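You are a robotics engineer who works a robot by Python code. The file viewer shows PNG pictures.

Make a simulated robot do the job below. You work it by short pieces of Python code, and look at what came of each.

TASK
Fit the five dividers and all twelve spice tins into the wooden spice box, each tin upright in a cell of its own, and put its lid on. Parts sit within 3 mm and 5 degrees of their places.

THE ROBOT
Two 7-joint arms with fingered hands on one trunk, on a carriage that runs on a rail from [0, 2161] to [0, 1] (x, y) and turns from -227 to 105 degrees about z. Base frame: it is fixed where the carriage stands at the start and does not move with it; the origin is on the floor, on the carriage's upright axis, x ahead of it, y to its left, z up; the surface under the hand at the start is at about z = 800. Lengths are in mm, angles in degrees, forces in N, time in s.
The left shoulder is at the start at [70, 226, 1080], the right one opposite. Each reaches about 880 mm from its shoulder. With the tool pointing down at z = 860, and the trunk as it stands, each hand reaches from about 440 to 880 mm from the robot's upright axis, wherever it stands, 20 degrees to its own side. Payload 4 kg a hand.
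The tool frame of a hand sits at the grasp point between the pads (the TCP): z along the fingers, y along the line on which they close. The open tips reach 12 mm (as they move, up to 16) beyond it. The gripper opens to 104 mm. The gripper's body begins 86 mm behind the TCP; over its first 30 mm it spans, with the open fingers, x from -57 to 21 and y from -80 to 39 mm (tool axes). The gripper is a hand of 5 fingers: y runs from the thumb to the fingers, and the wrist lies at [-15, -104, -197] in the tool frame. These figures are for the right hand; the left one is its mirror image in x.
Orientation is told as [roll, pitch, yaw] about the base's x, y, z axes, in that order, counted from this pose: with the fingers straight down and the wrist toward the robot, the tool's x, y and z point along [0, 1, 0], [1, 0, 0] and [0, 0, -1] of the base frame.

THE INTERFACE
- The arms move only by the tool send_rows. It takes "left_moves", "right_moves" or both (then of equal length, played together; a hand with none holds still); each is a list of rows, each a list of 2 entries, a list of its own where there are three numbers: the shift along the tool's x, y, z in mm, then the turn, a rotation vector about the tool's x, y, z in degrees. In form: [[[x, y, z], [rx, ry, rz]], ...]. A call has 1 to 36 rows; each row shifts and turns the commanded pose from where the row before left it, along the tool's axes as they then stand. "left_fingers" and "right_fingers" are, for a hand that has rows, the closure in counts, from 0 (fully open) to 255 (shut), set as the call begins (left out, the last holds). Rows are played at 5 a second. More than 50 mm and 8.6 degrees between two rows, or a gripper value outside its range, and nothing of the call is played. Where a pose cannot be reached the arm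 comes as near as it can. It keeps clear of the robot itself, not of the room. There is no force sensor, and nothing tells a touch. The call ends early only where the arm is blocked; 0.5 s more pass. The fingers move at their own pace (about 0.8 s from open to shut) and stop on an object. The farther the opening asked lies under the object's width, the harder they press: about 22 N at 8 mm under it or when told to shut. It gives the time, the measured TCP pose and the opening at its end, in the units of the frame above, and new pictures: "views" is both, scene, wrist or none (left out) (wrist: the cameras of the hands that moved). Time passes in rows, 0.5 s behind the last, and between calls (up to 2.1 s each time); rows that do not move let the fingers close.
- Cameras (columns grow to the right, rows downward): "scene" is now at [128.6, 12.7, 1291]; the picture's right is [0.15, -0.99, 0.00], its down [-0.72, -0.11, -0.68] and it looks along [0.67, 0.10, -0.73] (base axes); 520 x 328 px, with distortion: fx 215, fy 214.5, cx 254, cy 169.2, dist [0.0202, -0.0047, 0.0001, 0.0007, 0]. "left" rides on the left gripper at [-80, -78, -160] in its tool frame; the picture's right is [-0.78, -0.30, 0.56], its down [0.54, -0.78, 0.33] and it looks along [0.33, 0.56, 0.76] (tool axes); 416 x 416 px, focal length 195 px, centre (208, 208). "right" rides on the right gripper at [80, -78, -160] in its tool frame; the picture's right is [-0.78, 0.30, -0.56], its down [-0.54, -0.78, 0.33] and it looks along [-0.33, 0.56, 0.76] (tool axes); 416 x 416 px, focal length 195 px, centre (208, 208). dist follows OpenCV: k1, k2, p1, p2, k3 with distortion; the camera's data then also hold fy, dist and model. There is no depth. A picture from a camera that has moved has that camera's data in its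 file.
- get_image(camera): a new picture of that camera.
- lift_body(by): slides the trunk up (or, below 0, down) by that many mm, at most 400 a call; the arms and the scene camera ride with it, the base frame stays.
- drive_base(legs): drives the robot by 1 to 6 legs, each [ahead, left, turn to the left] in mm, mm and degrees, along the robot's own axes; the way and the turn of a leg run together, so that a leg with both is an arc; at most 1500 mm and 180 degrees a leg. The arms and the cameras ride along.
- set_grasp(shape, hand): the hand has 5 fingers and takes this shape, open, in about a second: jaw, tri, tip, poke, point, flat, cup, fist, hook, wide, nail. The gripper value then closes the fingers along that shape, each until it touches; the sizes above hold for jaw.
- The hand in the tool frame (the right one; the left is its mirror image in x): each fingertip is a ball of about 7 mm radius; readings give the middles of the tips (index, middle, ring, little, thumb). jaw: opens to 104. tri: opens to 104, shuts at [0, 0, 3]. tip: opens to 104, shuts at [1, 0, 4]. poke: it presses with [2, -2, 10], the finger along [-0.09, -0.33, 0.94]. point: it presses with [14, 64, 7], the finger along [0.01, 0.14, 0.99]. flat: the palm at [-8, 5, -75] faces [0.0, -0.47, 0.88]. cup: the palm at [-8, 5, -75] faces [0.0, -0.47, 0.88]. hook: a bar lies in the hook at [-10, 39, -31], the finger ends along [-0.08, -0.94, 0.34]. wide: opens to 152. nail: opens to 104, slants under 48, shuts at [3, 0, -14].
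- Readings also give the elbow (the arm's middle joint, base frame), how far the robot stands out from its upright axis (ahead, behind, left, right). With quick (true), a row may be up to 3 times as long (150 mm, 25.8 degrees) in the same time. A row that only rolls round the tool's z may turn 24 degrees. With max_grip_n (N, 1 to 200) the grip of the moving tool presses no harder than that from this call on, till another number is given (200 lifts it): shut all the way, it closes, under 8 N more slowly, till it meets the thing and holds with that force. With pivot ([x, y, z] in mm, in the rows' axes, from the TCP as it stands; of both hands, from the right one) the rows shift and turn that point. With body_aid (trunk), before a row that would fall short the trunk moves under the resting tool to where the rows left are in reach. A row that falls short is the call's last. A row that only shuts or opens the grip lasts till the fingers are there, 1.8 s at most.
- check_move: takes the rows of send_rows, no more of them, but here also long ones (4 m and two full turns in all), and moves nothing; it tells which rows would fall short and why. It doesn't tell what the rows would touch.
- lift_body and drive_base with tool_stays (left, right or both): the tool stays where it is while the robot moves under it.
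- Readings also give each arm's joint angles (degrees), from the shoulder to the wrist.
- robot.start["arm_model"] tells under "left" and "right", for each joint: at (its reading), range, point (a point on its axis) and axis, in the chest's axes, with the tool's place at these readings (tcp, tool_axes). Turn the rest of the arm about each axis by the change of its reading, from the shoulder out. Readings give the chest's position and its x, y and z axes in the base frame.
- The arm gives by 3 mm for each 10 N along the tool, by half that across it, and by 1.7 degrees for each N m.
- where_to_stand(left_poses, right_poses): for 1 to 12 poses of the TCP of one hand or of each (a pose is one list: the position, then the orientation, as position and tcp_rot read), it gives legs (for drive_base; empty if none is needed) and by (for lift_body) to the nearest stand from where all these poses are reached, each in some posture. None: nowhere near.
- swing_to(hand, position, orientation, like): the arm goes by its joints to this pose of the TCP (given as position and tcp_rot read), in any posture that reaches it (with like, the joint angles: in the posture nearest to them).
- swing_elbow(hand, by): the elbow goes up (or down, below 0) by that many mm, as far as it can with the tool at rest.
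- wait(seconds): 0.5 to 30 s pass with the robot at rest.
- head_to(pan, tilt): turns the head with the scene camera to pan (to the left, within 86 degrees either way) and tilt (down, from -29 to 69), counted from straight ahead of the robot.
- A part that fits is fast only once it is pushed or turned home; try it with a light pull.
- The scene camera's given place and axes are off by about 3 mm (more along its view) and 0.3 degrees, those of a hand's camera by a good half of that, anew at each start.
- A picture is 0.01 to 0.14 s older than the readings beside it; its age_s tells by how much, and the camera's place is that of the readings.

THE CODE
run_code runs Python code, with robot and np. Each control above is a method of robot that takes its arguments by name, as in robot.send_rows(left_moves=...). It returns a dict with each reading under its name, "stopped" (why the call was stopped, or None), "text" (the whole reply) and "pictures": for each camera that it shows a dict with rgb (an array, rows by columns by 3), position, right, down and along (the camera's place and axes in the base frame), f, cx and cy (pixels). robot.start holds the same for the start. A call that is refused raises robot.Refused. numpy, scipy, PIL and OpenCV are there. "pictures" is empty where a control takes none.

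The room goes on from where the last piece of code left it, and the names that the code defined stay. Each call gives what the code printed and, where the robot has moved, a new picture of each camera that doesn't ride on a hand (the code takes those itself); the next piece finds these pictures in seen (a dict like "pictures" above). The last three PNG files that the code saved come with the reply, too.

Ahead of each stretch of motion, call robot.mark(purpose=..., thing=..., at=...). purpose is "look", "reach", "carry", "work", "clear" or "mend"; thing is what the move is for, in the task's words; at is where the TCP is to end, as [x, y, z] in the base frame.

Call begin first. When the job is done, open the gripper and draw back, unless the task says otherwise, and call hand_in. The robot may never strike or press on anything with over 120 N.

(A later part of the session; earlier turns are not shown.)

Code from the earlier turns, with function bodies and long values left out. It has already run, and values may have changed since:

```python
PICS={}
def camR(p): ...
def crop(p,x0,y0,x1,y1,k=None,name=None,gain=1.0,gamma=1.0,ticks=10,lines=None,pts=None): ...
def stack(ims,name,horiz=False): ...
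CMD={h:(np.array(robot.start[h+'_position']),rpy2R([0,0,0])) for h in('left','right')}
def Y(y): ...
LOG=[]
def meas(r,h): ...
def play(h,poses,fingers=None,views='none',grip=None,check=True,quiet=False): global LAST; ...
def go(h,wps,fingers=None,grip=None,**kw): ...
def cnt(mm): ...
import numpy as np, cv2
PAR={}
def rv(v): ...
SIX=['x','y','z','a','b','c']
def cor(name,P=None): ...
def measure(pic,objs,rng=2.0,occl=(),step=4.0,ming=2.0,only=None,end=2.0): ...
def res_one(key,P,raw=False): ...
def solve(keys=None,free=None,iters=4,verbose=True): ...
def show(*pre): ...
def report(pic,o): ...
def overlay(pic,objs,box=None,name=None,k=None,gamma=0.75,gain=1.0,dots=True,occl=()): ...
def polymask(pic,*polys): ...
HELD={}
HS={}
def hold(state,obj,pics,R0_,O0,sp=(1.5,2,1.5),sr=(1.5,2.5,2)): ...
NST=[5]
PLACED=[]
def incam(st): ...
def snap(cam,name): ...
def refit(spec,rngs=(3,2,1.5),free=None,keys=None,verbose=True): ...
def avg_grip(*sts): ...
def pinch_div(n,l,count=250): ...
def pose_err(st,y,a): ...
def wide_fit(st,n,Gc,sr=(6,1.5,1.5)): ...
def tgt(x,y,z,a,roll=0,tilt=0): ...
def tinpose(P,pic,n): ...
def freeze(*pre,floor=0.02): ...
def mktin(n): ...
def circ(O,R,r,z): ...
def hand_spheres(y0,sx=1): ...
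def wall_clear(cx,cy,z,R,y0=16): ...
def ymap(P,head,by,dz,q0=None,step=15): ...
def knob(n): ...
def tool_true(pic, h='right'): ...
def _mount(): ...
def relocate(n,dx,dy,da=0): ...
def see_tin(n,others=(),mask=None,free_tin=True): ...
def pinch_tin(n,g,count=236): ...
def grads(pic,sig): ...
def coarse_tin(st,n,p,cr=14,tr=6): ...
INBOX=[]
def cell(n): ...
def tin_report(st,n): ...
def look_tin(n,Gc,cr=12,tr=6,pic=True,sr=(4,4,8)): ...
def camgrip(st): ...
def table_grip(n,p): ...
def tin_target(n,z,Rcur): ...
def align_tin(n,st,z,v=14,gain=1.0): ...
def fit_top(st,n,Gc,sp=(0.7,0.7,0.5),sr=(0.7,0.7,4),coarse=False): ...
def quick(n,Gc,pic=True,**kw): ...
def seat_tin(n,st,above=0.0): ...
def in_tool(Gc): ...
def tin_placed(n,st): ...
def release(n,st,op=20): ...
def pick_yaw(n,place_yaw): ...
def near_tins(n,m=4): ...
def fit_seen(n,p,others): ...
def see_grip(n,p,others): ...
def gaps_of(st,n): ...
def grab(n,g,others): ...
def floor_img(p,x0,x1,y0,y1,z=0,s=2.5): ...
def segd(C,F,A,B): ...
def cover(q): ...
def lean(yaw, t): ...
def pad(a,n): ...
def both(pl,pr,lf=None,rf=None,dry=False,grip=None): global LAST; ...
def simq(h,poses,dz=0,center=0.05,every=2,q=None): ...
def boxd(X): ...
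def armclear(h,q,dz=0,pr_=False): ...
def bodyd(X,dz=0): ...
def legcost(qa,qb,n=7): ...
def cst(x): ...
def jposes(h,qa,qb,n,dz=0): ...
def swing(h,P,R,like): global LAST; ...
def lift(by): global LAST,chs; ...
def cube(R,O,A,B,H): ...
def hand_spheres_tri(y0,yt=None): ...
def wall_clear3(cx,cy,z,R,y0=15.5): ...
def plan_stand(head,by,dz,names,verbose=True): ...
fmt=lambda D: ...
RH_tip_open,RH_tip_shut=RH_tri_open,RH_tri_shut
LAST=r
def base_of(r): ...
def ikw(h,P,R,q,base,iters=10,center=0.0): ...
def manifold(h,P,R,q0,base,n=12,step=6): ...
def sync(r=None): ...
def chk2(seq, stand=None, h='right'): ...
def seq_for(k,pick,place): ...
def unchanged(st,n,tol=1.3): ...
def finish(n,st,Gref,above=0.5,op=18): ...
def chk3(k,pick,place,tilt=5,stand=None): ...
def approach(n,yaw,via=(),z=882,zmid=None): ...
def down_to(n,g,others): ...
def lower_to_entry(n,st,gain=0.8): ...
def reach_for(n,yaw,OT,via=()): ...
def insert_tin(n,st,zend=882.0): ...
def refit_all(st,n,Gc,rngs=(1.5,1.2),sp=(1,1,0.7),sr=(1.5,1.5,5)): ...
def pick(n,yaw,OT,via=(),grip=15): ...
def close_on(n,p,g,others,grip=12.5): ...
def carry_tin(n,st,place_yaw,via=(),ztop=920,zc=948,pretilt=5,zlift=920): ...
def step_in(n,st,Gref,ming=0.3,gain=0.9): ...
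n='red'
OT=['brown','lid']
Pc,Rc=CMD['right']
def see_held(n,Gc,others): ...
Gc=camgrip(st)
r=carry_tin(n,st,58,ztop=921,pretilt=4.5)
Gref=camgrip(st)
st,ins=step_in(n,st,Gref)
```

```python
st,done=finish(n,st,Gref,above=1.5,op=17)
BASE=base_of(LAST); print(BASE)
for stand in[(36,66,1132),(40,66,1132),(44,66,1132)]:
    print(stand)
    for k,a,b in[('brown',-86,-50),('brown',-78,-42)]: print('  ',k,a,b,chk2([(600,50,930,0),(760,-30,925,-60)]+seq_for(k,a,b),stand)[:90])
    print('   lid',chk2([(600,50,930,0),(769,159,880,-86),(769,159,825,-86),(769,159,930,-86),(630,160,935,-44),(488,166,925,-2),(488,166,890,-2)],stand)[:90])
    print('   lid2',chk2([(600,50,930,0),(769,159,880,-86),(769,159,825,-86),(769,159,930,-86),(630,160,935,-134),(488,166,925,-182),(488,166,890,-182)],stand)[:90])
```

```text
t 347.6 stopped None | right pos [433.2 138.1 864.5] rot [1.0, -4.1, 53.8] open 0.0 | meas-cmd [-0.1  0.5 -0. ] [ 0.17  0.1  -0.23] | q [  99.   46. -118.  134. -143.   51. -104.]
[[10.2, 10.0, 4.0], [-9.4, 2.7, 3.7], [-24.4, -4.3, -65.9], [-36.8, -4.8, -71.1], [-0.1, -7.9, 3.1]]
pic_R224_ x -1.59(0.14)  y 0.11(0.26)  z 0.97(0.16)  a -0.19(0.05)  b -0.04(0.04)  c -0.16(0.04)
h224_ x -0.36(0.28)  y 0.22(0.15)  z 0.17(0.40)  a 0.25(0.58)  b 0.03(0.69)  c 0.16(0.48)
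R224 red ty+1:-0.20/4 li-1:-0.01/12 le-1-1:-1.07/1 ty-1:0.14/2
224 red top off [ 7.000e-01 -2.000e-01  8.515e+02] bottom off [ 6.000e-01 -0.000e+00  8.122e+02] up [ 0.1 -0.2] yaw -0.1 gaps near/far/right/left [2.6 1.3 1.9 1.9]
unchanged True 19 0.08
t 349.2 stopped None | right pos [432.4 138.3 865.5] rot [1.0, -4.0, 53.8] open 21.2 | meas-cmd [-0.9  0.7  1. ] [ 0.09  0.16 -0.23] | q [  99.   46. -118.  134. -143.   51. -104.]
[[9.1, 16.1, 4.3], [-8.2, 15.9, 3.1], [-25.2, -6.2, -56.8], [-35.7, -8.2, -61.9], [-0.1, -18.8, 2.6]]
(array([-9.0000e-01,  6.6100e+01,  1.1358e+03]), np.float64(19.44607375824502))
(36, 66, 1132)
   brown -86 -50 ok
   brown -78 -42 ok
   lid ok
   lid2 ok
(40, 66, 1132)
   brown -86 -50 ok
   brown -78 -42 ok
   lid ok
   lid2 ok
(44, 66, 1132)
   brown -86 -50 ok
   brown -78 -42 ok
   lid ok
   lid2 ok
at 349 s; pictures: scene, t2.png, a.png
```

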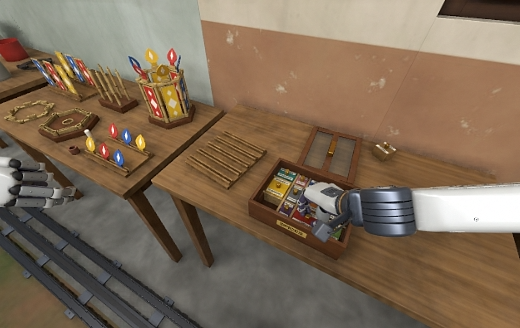

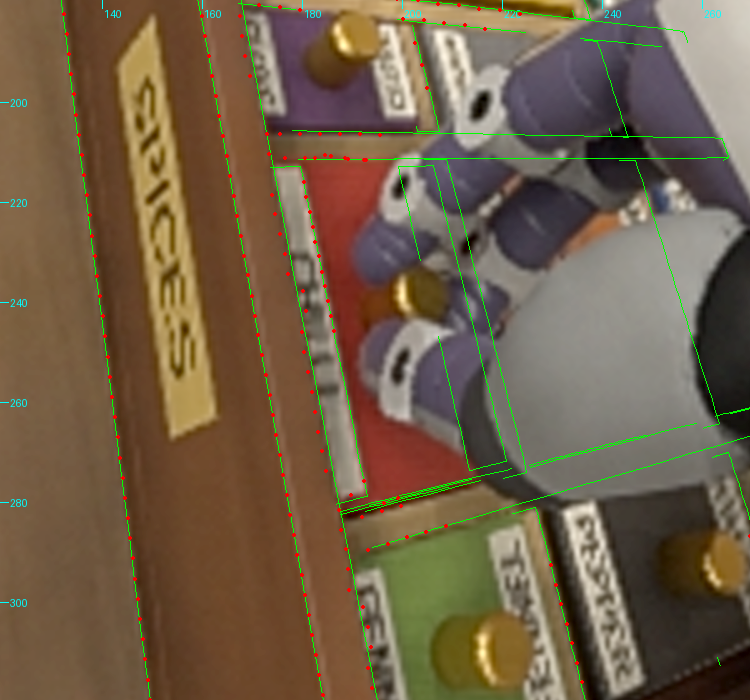

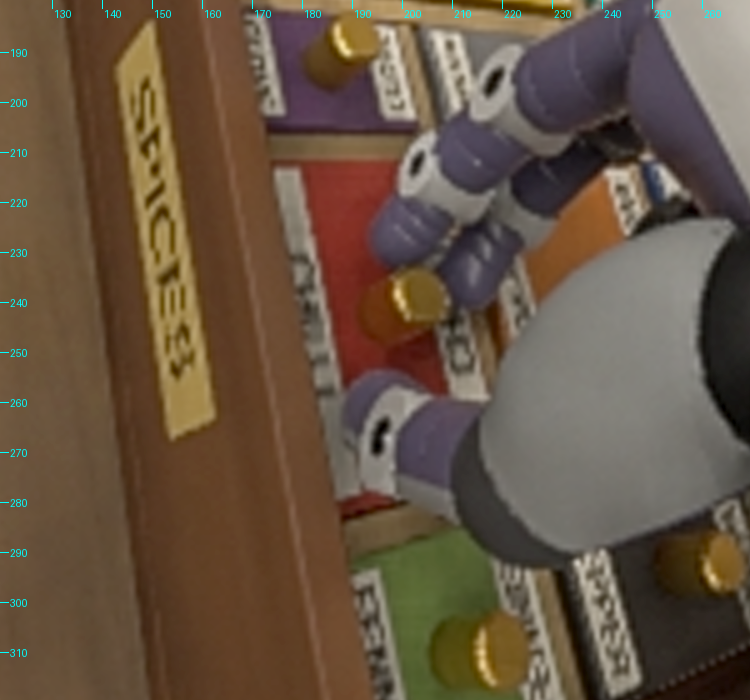

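```python
seen_=set()
for h,c,r in LOG:
    if h=='right' and abs(r['robot x, y, heading'][2])<1:
        y=round(r['right_tcp_rot'][2]); key=round(y/4)
        if key in seen_ or r['left_position'][0]>520: continue
        seen_.add(key); print(r['t'],r['right_position'],y,'ahead',r['stands out'][0],'beyond tcp',round(r['stands out'][0]-r['right_position'][0]),'cam centre',round(-80*np.sin(np.radians(y))-78*np.cos(np.radians(y))),'left x',r['left_position'][0])
for y in range(-60,-20,5): print(y,[round(wall_clear3(*(np.array(cell('brown'))-2.5*np.array([np.cos(np.radians(y)),np.sin(np.radians(y))])),z,Y(y)@rv([-4.5,0,0]),14.5),1) for z in(865,868)])
```

```text
93.2 [622.9, -42.7, 905.2] 20 ahead 671.0 beyond tcp 48 cam centre -101 left x 497.7
95.8 [671.4, -87.8, 879.8] 18 ahead 718.0 beyond tcp 47 cam centre -99 left x 497.8
100.8 [493.5, 74.3, 935.5] -35 ahead 552.0 beyond tcp 58 cam centre -18 left x 498.8
102.1 [490.0, 72.6, 905.2] -34 ahead 551.0 beyond tcp 61 cam centre -20 left x 498.6
108.5 [441.1, -94.8, 885.2] 11 ahead 551.0 beyond tcp 110 cam centre -92 left x 498.6
115.5 [433.0, 74.0, 916.4] -45 ahead 551.0 beyond tcp 118 cam centre 1 left x 500.1
123.2 [421.1, -22.7, 880.8] -97 ahead 551.0 beyond tcp 130 cam centre 89 left x 499.3
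130.5 [436.7, 201.8, 921.4] 43 ahead 552.0 beyond tcp 115 cam centre -112 left x 499.6
140.7 [469.3, 98.6, 1328.3] 35 ahead 524.0 beyond tcp 55 cam centre -110 left x 45.5
183.5 [493.1, 141.0, 919.4] -21 ahead 537.0 beyond tcp 44 cam centre -44 left x 329.9
184.6 [491.7, 138.2, 901.2] -18 ahead 532.0 beyond tcp 40 cam centre -49 left x 330.0
190.9 [541.1, -110.7, 907.2] -46 ahead 585.0 beyond tcp 44 cam centre 3 left x 329.9
212.1 [524.5, -271.2, 943.0] -150 ahead 671.0 beyond tcp 146 cam centre 108 left x 329.7
-60 [np.float64(1.2), np.float64(2.9)]
-55 [np.float64(2.4), np.float64(4.0)]
-50 [np.float64(3.8), np.float64(5.3)]
-45 [np.float64(2.8), np.float64(4.3)]
-40 [np.float64(1.3), np.float64(2.8)]
-35 [np.float64(-0.0), np.float64(1.6)]
-30 [np.float64(-1.1), np.float64(0.5)]
-25 [np.float64(-2.0), np.float64(-0.4)]
at 349 s; pictures: none, as the robot has not moved
```

```python
n='brown'; K=knob(n); Pc,Rc=CMD['right']
robot.mark(purpose='reach',thing='brown spice tin',at=[float(K[0]),float(K[1]),853.])
r=go('right',[(Pc+[0,0,26],Rc),(Pc+[0,0,58],Y(50)),(np.array([580.,70,928]),Y(0)),(np.array([745.,0,925]),Y(-50))],v=[20,32,46,46],w=8.2)
r=robot.drive_base(legs=[[0,0,19]],tool_stays='right'); LAST=r; print(r['text'])
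r=robot.head_to(pan=-25,tilt=47); LAST=r
sync(); BASE=base_of(LAST); print(BASE,chk3('brown',-71,-35,6))
```

```text
t 352.9 stopped None | right pos [742.9  -0.  925.2] rot [-0.2, 0.0, -50.0] open 18.7 | meas-cmd [-2.1 -0.   0.2] [-0.13  0.15  0.  ] | q [ 102.   32. -113.   72. -110.   89.  -70.]
t: 356.2
left_position: [-21.9, 623.9, 1005.1]
left_tcp_rot: [40.3, 0.0, -61.5]
left_opening: 57.4
left_shape: tri
left_fingertips: [[-9.1, 36.1, 4.0], [9.5, 36.5, 3.7], [24.9, -6.9, -55.1], [35.5, -9.4, -60.8], [-0.5, -36.7, 3.1]]
left_joint angles: [91.7, 120.0, -85.4, 115.7, 139.6, -73.2, -123.2]
left_elbow: [-392.5, 427.2, 1131.7]
right_position: [743.6, 0.1, 925.1]
right_tcp_rot: [0.1, -0.1, -49.4]
right_opening: 18.7
right_shape: tri
right_fingertips: [[9.1, 16.1, 4.3], [-8.2, 15.9, 3.1], [-24.8, -7.0, -56.2], [-35.7, -8.2, -61.9], [-0.8, -15.8, 3.3]]
right_joint angles: [110.5, 64.0, -120.1, 91.8, -115.3, 93.8, -65.0]
right_elbow: [504.0, -198.5, 1183.6]
trunk travel left (down, up): [-630.0, 310.0]
robot x, y, heading: [1.6, 68.8, 38.4]
stands out: [1540.0, 277.0, 1889.0, 595.0]
chest position: [0.5, 67.7, 1134.9]
chest axes: [[0.7823, 0.623, -0.0001], [-0.623, 0.7823, 0.0], [0.0001, 0.0, 1.0]]
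head pan, tilt: [8.8, 47.1]
(array([4.0000e-01, 6.7700e+01, 1.1349e+03]), np.float64(38.532752935050304)) ok
at 358 s; pictures: scene
```

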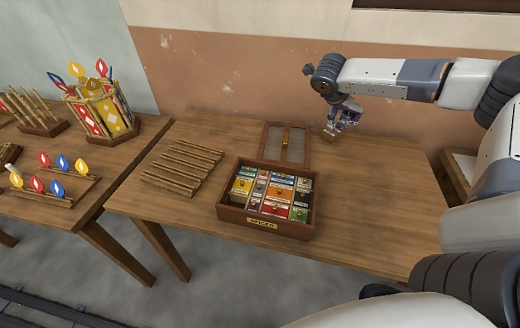

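```python
snap('right','Rlid0'); snap('scene','Slid0')
yaw=-71; OT=['lid']
r=go('right',[(np.r_[K[:2],908],Y(yaw)),(np.r_[K[:2],882],Y(yaw))],v=[36,20],w=7,fingers=cnt(27))
p,g=see_tin(n,OT); overlay(p,[n]+OT,k=3,name='c.png')
rr=res_one((p,n),PAR,True); print(len(rr),np.median(np.abs(rr)))
```

```text
t 359.3 stopped None | right pos [846.9  -8.3 881.1] rot [-0.5, 0.0, -70.9] open 28.1 | meas-cmd [ 0.9 -0.4 -0.9] [-0.16  0.47  0.1 ] | q [  95.   44. -117.   45. -105.   89.  -69.]
R226 knob base in tool [-1.94 -0.38 42.35]
brown_ x 843.42(0.29)  y -7.74(0.23)  a -37.42(0.30)  A 46.50(0.26)  B 52.30(0.35)
pic_R226_ x -0.31(0.32)  y 0.85(0.28)  z 1.07(0.39)  a 0.06(0.07)  b 0.08(0.07)  c 0.03(0.06)
R226 brown lo+1:-0.36/7 li+1:0.09/8 le+1+1:-0.24/1 le+1-1:0.04/1 ty+1:-0.33/4 by+1:-0.11/8 v+1+1:0.05/2 lo-1:0.19/3 li-1:-0.58/3 le-1+1:0.65/1 ty-1:0.01/2 v-1+1:-0.16/2
42 0.20099605260497877
at 359 s; pictures: scene, c.png
```

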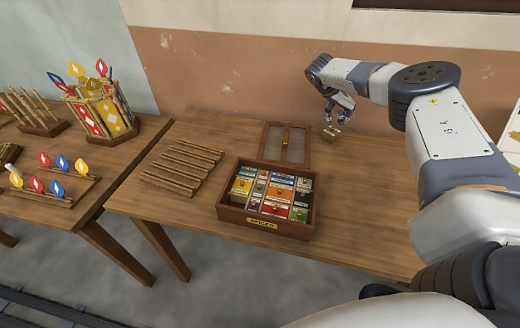

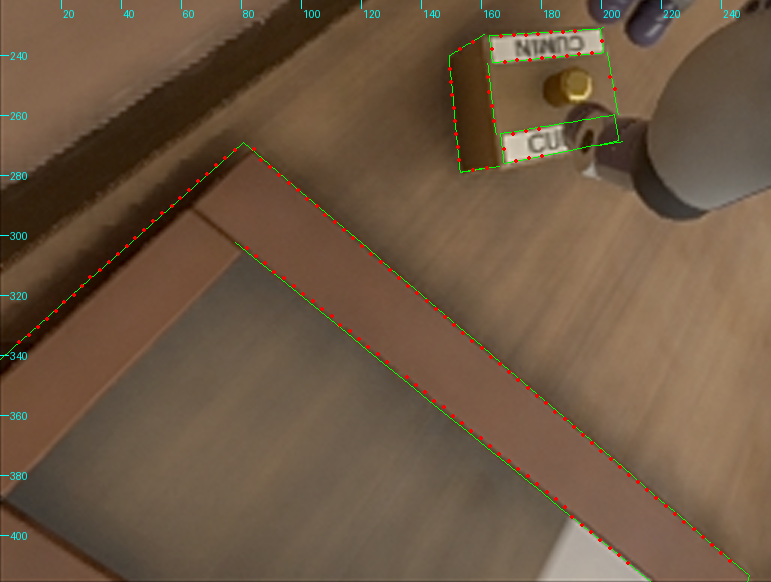

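```python
p,g,ok=down_to(n,g,OT)
if ok: st=close_on(n,p,g,OT,grip=13)
```

```text
t 360.5 stopped None | right pos [843.6  -7.2 853.8] rot [-0.4, 0.0, -70.9] open 28.1 | meas-cmd [-0.   0.3 -0.4] [-0.13  0.38  0.1 ] | q [  92.   44. -117.   44. -105.   87.  -67.]
R227 knob base in tool [ 0.06  1.19 14.32]
brown_ x 846.32(0.21)  y -7.91(0.25)  a -37.60(0.37)  A 46.50(0.26)  B 52.30(0.35)
pic_R227_ x 1.18(0.25)  y 0.99(0.26)  z 0.71(0.40)  a 0.06(0.07)  b -0.08(0.07)  c -0.01(0.06)
R227 brown lo+1:-0.52/4 li+1:0.11/6 le+1+1:-0.10/1 ty+1:-0.11/5 by+1:-0.33/9 v+1+1:-0.12/3 lo-1:0.19/1 li-1:-0.74/1 le-1+1:0.66/1 ty-1:0.11/1 v-1+1:-0.14/3
there True 35
t 362.7 stopped None | right pos [843.7  -7.2 854.2] rot [-0.4, 0.0, -70.9] open 3.4 | meas-cmd [ 0.1  0.3 -0. ] [-0.13  0.38  0.1 ] | q [  92.   44. -117.   44. -105.   87.  -67.]
[[8.7, 5.0, 3.9], [-7.6, 8.5, 3.4], [-25.0, -6.5, -62.1], [-36.2, -7.4, -66.8], [-0.2, -12.4, 3.7]]
h228_ x -1.17(0.13)  y -0.94(0.16)  z -0.18(0.28)  a 0.56(0.32)  b 0.34(0.42)  c 3.82(0.41)
in tool [array([-1.1,  0.3, 13.2]), array([-0.2,  0.6])]
at 363 s; pictures: scene, b.png, a.png
```

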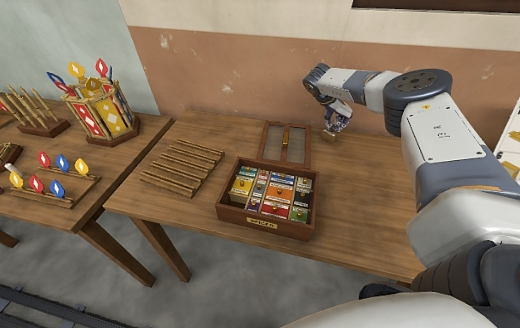

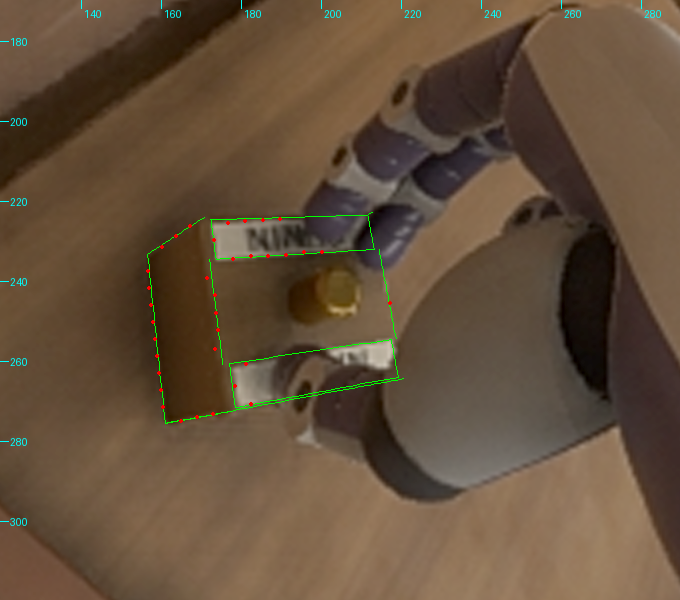

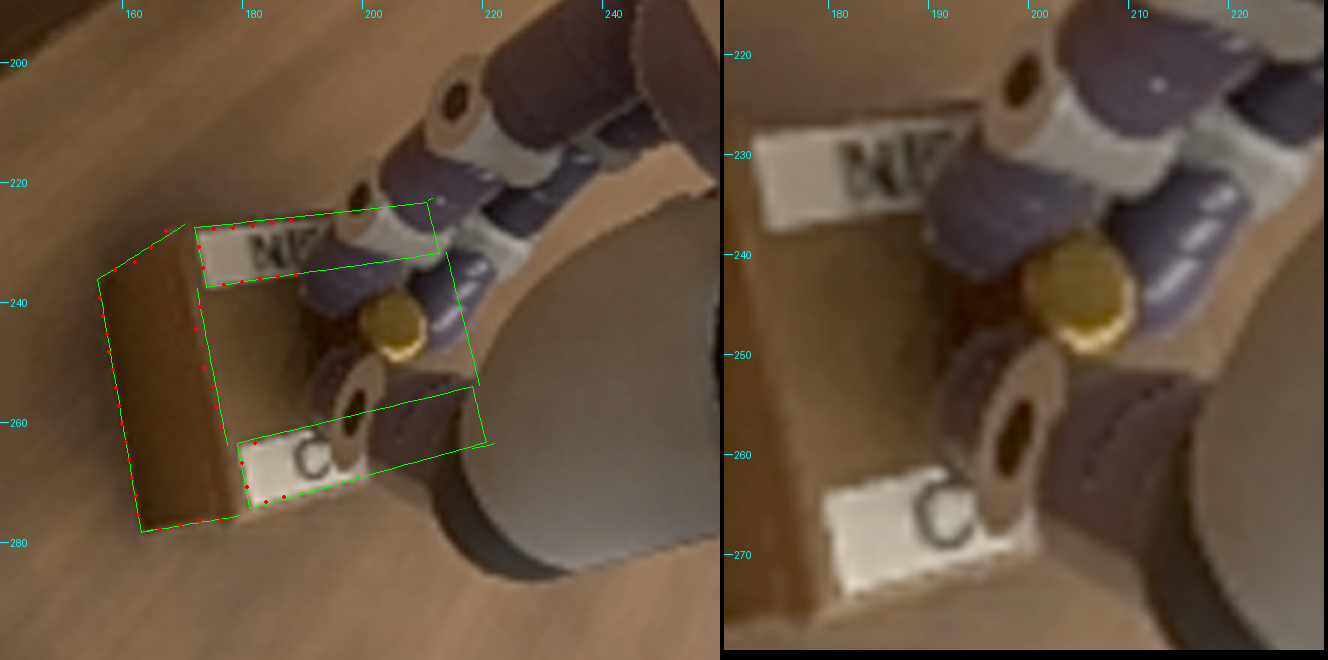

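```python
Gc=camgrip(st); r=carry_tin(n,st,-38,ztop=921,pretilt=4); print(r['right_fingertips'],r['right_elbow'])
st,res=look_tin(n,Gc,cr=20,tr=6); Gref=camgrip(st); print(in_tool(Gref))
```

```text
place pose [431.7 253.6 934.1] [  0.   -4.  -38.8] turn 32
t 367.0 stopped None | right pos [432.8 254.6 933.4] rot [-0.1, -4.1, -39.2] open 4.9 | meas-cmd [ 1.1  1.  -0.7] [-0.14 -0.01 -0.46] | q [ 115.   15. -119.  111.  -84.  102.  -15.]
[[7.9, 5.2, 4.1], [-9.4, 7.2, 3.4], [-25.2, -4.8, -65.9], [-37.1, -4.7, -71.3], [0.4, -11.7, 2.4]] [477.2, 68.5, 1266.1]
coarse [63.1  0.   0.   0.   0.   1.5]
h229_ x -0.68(0.21)  y 0.39(0.31)  z 0.20(0.61)  a 0.29(0.40)  b 2.33(0.47)  c 1.85(0.60)
pic_R229_ x 0.68(0.43)  y 1.87(0.27)  z 0.51(0.38)  a -0.16(0.06)  b 0.01(0.10)  c -0.04(0.05)
R229 brown lo+1:-0.21/5 li+1:0.50/5 le+1+1:-1.32/2 ty+1:-0.39/7 by+1:0.03/13 v+1+1:-0.45/4 lo-1:0.77/2 li-1:-0.14/1 le-1+1:0.60/2 v-1+1:0.15/4
229 brown top off [ -1.8   1.9 920.5] bottom off [-1.300e+00  8.000e-01  8.812e+02] up [-0.7  1.5] yaw 1.3 gaps near/far/right/left [0.1 2.8 2.3 0.6]
(array([-1.20078359, -0.45926645, 13.00701204]), array([1.03287439, 2.625341  ]))
at 367 s; pictures: scene, t1.png
```

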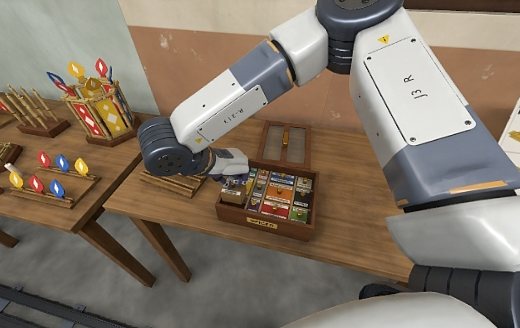

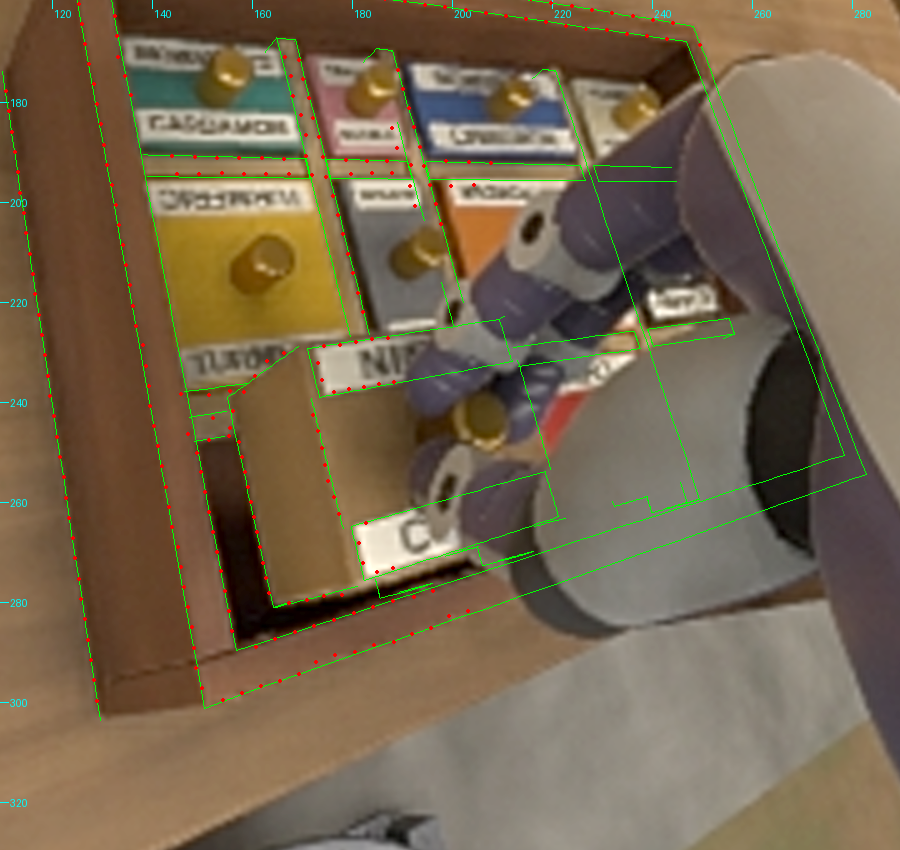

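```python
st,ins=step_in(n,st,Gref); print(ins,LAST['right_elbow'])
```

```text
t 368.2 stopped None | right pos [434.3 252.9 904. ] rot [0.6, -2.7, -40.0] open 4.9 | meas-cmd [ 0.8  1.4 -0.1] [-0.11  0.03  0.06] | q [ 112.   15. -120.  111.  -87.   99.  -13.]
[[7.9, 5.2, 4.1], [-9.4, 7.2, 3.4], [-25.2, -4.8, -65.9], [-37.1, -4.7, -71.3], [0.4, -11.7, 2.4]]
pic_R230_ x 0.73(0.39)  y 1.41(0.20)  z -0.38(0.33)  a -0.10(0.05)  b 0.07(0.10)  c -0.10(0.05)
h230_ x 0.62(0.22)  y 0.09(0.31)  z -0.24(0.44)  a -0.11(0.68)  b 0.52(0.66)  c 1.36(0.70)
R230 brown lo+1:-0.47/5 li+1:0.26/5 ty+1:-0.39/7 lo-1:0.53/2 li-1:-0.33/1 le-1+1:0.40/2
230 brown top off [  1.    1.3 889.8] bottom off [5.000e-01 1.000e+00 8.506e+02] up [0.8 0.4] yaw 1.8 gaps near/far/right/left [1.7 0.7 2.3 0.2]
unchanged True 22 0.4
h230_ x 0.40(0.19)  y 0.06(0.22)  z -0.21(0.42)  a 0.07(0.66)  b -0.20(0.50)  c 1.32(0.57)
R230 brown lo+1:-0.52/5 li+1:0.21/5 le+1+1:0.63/1 ty+1:-0.28/7 v+1+1:-0.07/3 lo-1:0.55/2 li-1:-0.23/1 le-1+1:0.18/2 v-1+1:-0.06/3
230 brown top off [  1.4   1.4 889.6] bottom off [  1.    1.2 850.3] up [0.6 0.3] yaw 3.2 gaps near/far/right/left [ 1.6 -0.4  1.9 -0.5]
unchanged True 29 0.28
NOT INSERTED
False [484.5, 71.8, 1248.1]
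at 368 s; pictures: scene, a.png
```

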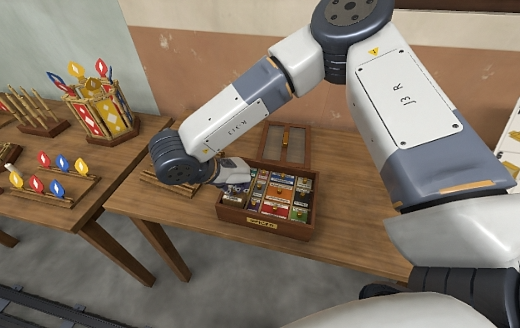

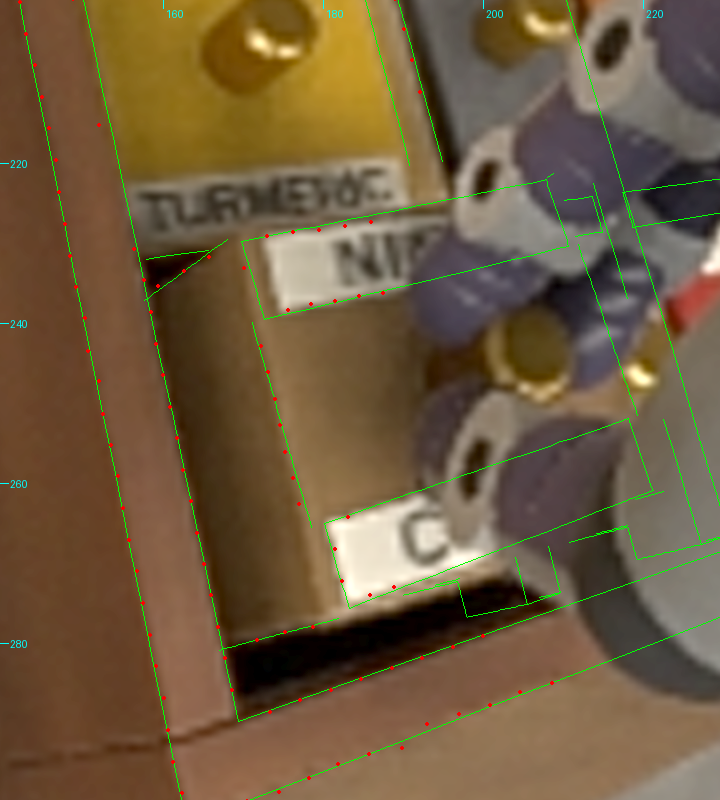

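```python
def fix_grip(st,n,Gc):
    p='R'+st; q=cor(p);C=camR(q); hold(st,n,[p],C.T@Gc[0],q['position']+C.T@Gc[1])
    for k in SIX: PAR['h%s_%s'%(st,k)]=0.
    return tin_report(st,n)
fix_grip(st,n,Gref)
stack([crop(PICS[p],150,215,215,290,k=9,gamma=0.7) for p in('R229','R230')],'a.png',True)
stack([overlay('R229',[n],box=(150,215,215,290),k=9,gain=1.2),overlay('R227',[n],box=(150,215,215,290),k=9,gain=1.2)],'b.png',True)
```

```text
230 brown top off [4.000e-01 1.200e+00 8.901e+02] bottom off [2.000e-01 1.000e+00 8.508e+02] up [0.2 0.3] yaw 0.5 gaps near/far/right/left [2.  1.6 2.8 0.7]
at 368 s; pictures: a.png, b.png
```

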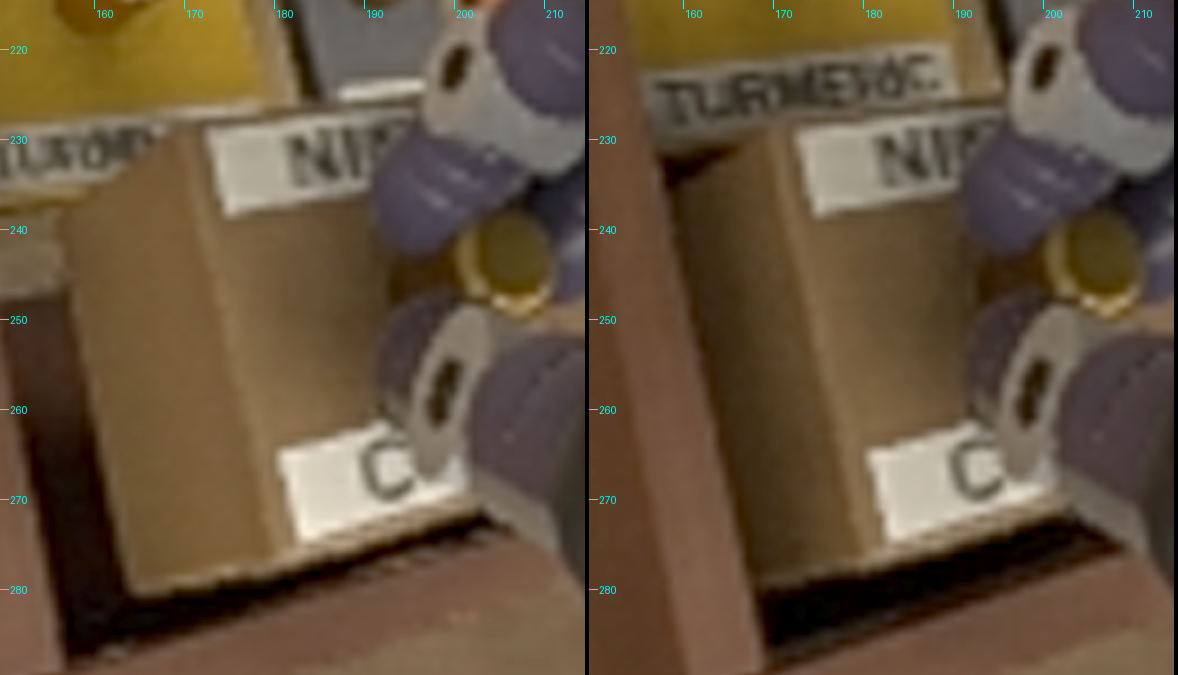

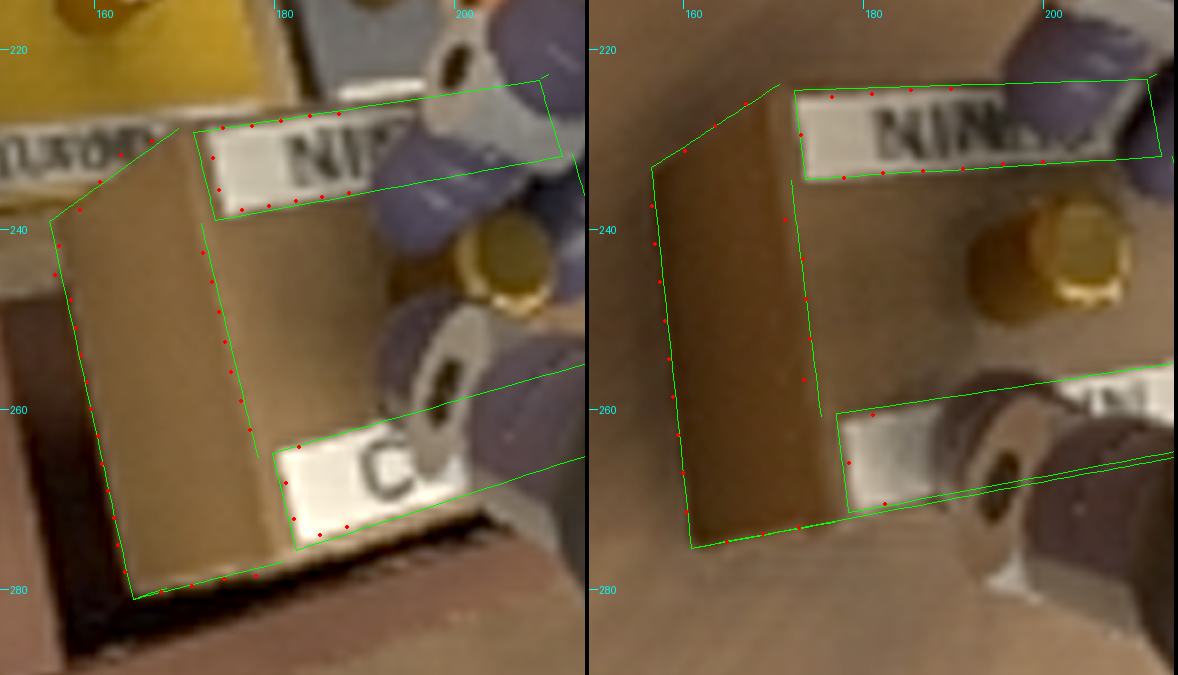

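```python
Pc,Rc=CMD['right']
r=play('right',[(Pc+[0,-0.4,-d],Rc) for d in(1.5,5,8.2)]); print(r['right_fingertips'])
st=quick(n,Gref); unchanged(st,n); fix_grip(st,n,Gref)
stack([crop(PICS[p],150,215,215,290,k=9,gamma=0.7) for p in('R230','R'+st)],'a.png',True)
```

```text
t 369.2 stopped None | right pos [434.4 251.1 895.1] rot [0.5, -2.6, -39.9] open 4.8 | meas-cmd [ 0.9  0.  -0.8] [-0.12  0.17  0.16] | q [ 111.   15. -121.  111.  -88.   99.  -12.]
[[7.4, 6.2, 4.1], [-9.9, 8.0, 2.2], [-25.2, -4.8, -65.9], [-37.1, -4.7, -71.3], [-1.1, -10.3, 1.4]]
pic_R231_ x 0.69(0.37)  y 1.73(0.18)  z -0.21(0.33)  a -0.12(0.05)  b 0.06(0.10)  c -0.08(0.05)
h231_ x -0.17(0.25)  y -0.24(0.30)  z -0.18(0.41)  a -0.08(0.67)  b 0.26(0.66)  c -2.16(0.78)
R231 brown lo+1:-0.34/5 li+1:0.16/5 le+1+1:-1.13/2 ty+1:-0.12/7 lo-1:0.06/2 li-1:-0.94/1
231 brown top off [-9.000e-01  3.000e-01  8.813e+02] bottom off [-1.30e+00  1.00e-01  8.42e+02] up [0.5 0.3] yaw -1.6 gaps near/far/right/left [-0.   2.6  1.4  1.2]
unchanged True 22 0.25
231 brown top off [-8.000e-01  6.000e-01  8.814e+02] bottom off [-1.000e+00  4.000e-01  8.422e+02] up [0.3 0.3] yaw 0.5 gaps near/far/right/left [0.8 2.7 2.1 1.3]
at 369 s; pictures: scene, t0.png, a.png
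```

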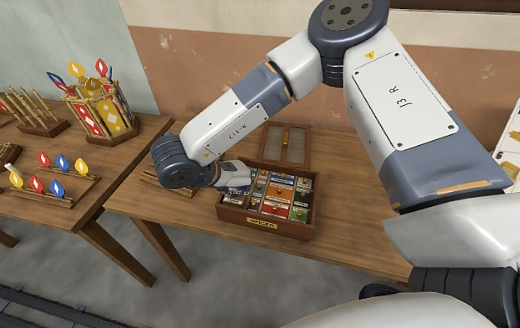

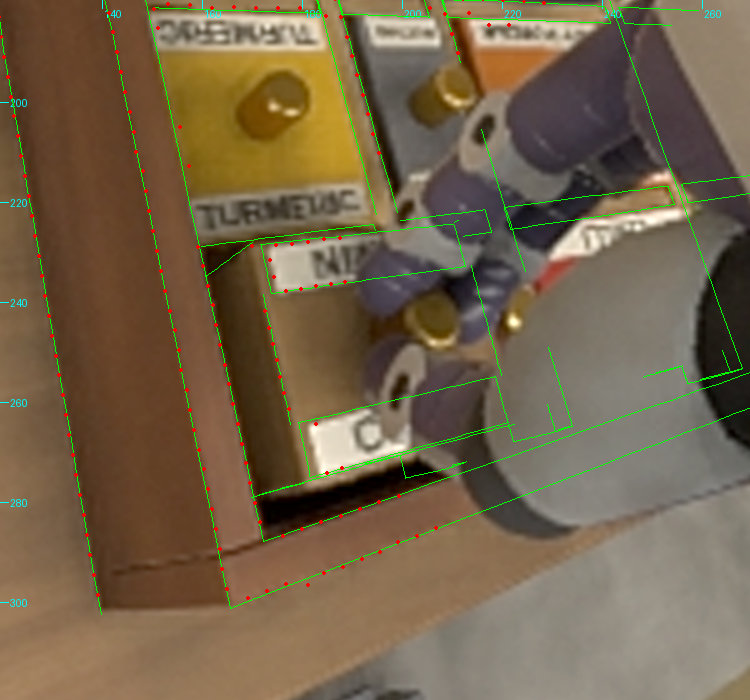

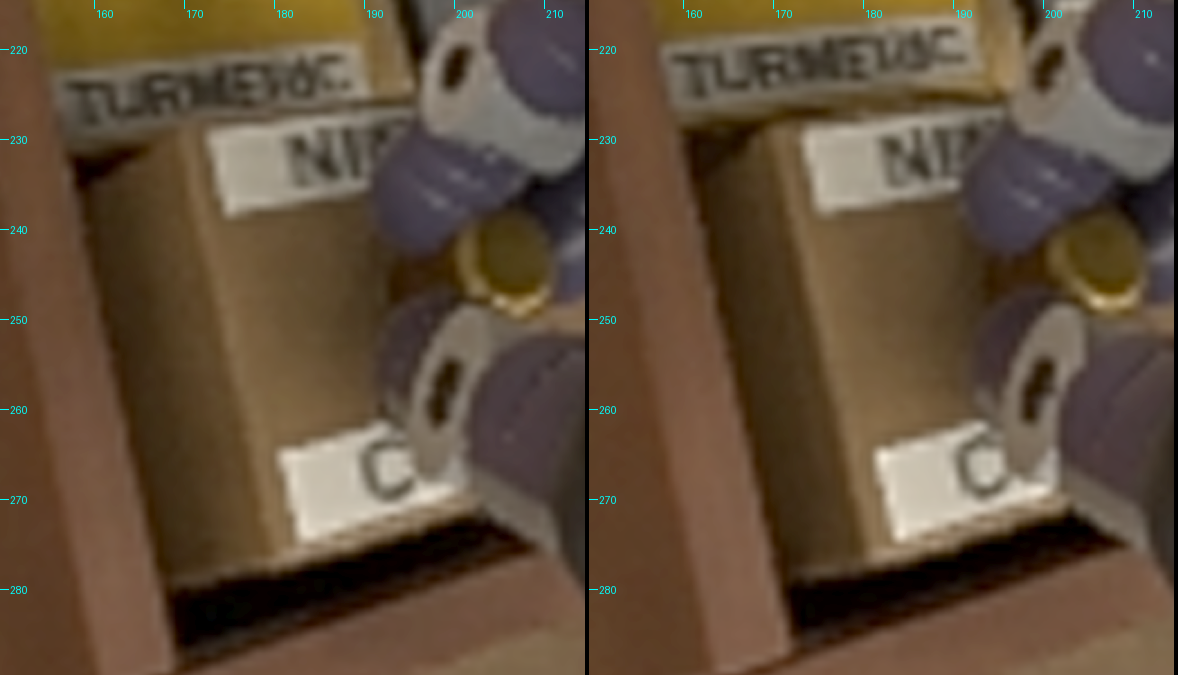

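```python
Pc,Rc=CMD['right']
r=play('right',[(Pc+[0.4,0,-d],Rc) for d in(3,7)]); e=meas(r,'right')[0][2]-CMD['right'][0][2]
st=quick(n,Gref,pic=False)
if e<2 and unchanged(st,n,2.0):
    fix_grip(st,n,Gref); st,done=finish(n,st,Gref,above=2.5,op=15)
```

```text
t 370.0 stopped None | right pos [433.7 251.7 887.8] rot [0.6, -2.7, -40.0] open 4.5 | meas-cmd [-0.2  0.6 -1.1] [-0.11  0.03  0.06] | q [ 110.   15. -121.  111.  -88.   98.  -12.]
pic_R232_ x -0.46(0.36)  y 1.85(0.18)  z -0.44(0.31)  a -0.06(0.05)  b 0.09(0.10)  c -0.04(0.05)
h232_ x -0.48(0.22)  y -0.20(0.30)  z -0.13(0.41)  a -0.09(0.67)  b 0.02(0.64)  c -2.54(0.69)
R232 brown lo+1:-0.44/5 li+1:0.14/5 le+1+1:-0.66/2 ty+1:-0.14/7 lo-1:0.05/2 li-1:-0.90/1 le-1+1:-0.87/1
232 brown top off [-8.000e-01  1.000e-01  8.748e+02] bottom off [-1.000e+00 -1.000e-01  8.356e+02] up [0.3 0.4] yaw -2.0 gaps near/far/right/left [0.1 2.1 1.  1.3]
unchanged True 23 0.22
232 brown top off [-4.00e-01  3.00e-01  8.75e+02] bottom off [-5.000e-01  1.000e-01  8.357e+02] up [0.3 0.3] yaw 0.5 gaps near/far/right/left [1.2 2.3 1.9 1.6]
t 371.3 stopped None | right pos [429.9 253.4 868.1] rot [0.5, -2.5, -39.9] open 0.0 | meas-cmd [-4.3  2.6  1.6] [-0.06  0.25  0.16] | q [ 108.   14. -122.  110.  -90.   97.  -10.]
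[[6.4, -6.0, 1.0], [-10.2, 1.6, 2.1], [-25.2, -4.8, -65.9], [-37.1, -4.7, -71.3], [-1.5, -4.8, 0.5]]
pic_R233_ x -0.33(0.31)  y 1.94(0.17)  z 1.06(0.31)  a -0.14(0.04)  b 0.12(0.09)  c 0.07(0.05)
h233_ x -1.02(0.39)  y -0.00(0.70)  z -0.11(0.50)  a 0.00(0.70)  b 0.07(0.70)  c 0.16(2.13)
R233 brown lo+1:0.05/4 li+1:-1.11/1
233 brown top off [ -5.3   2.5 854.9] bottom off [ -5.6   2.5 815.6] up [0.4 0.1] yaw 0.9 gaps near/far/right/left [-4.   7.2  4.1 -0.9]
unchanged False 5 0.26
NOT RELEASED
at 371 s; pictures: scene, t2.png
```

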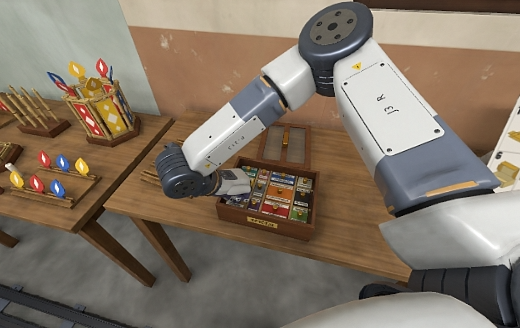

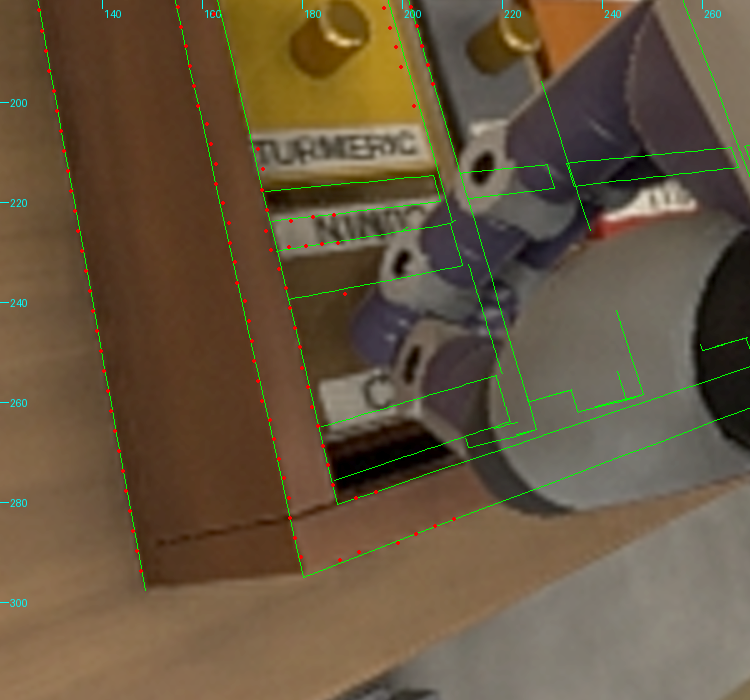

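```python
Pc,Rc=CMD['right']
robot.mark(purpose='clear',thing='brown spice tin',at=[float(Pc[0]),float(Pc[1]),915.])
r=go('right',[(Pc+[-3,2,5],Rc),(Pc+[-3,2,16],Rc)],v=[4,7]); print(r['right_fingertips'])
NST[0]+=1; p='R%d'%NST[0]; snap('right',p); crop(PICS[p],120,170,270,320,k=6,name='a.png',gamma=0.7)
```

```text
t 373.0 stopped None | right pos [432.4 253.6 882.3] rot [0.5, -2.5, -40.0] open 0.0 | meas-cmd [ 1.2  0.8 -0.2] [-0.06  0.25  0.06] | q [ 109.   14. -122.  111.  -89.   98.  -11.]
[[7.6, -0.9, 1.7], [-9.5, 3.0, 3.2], [-25.2, -4.8, -65.9], [-37.1, -4.7, -71.3], [0.1, -3.6, 0.8]]
at 373 s; pictures: scene, a.png
```

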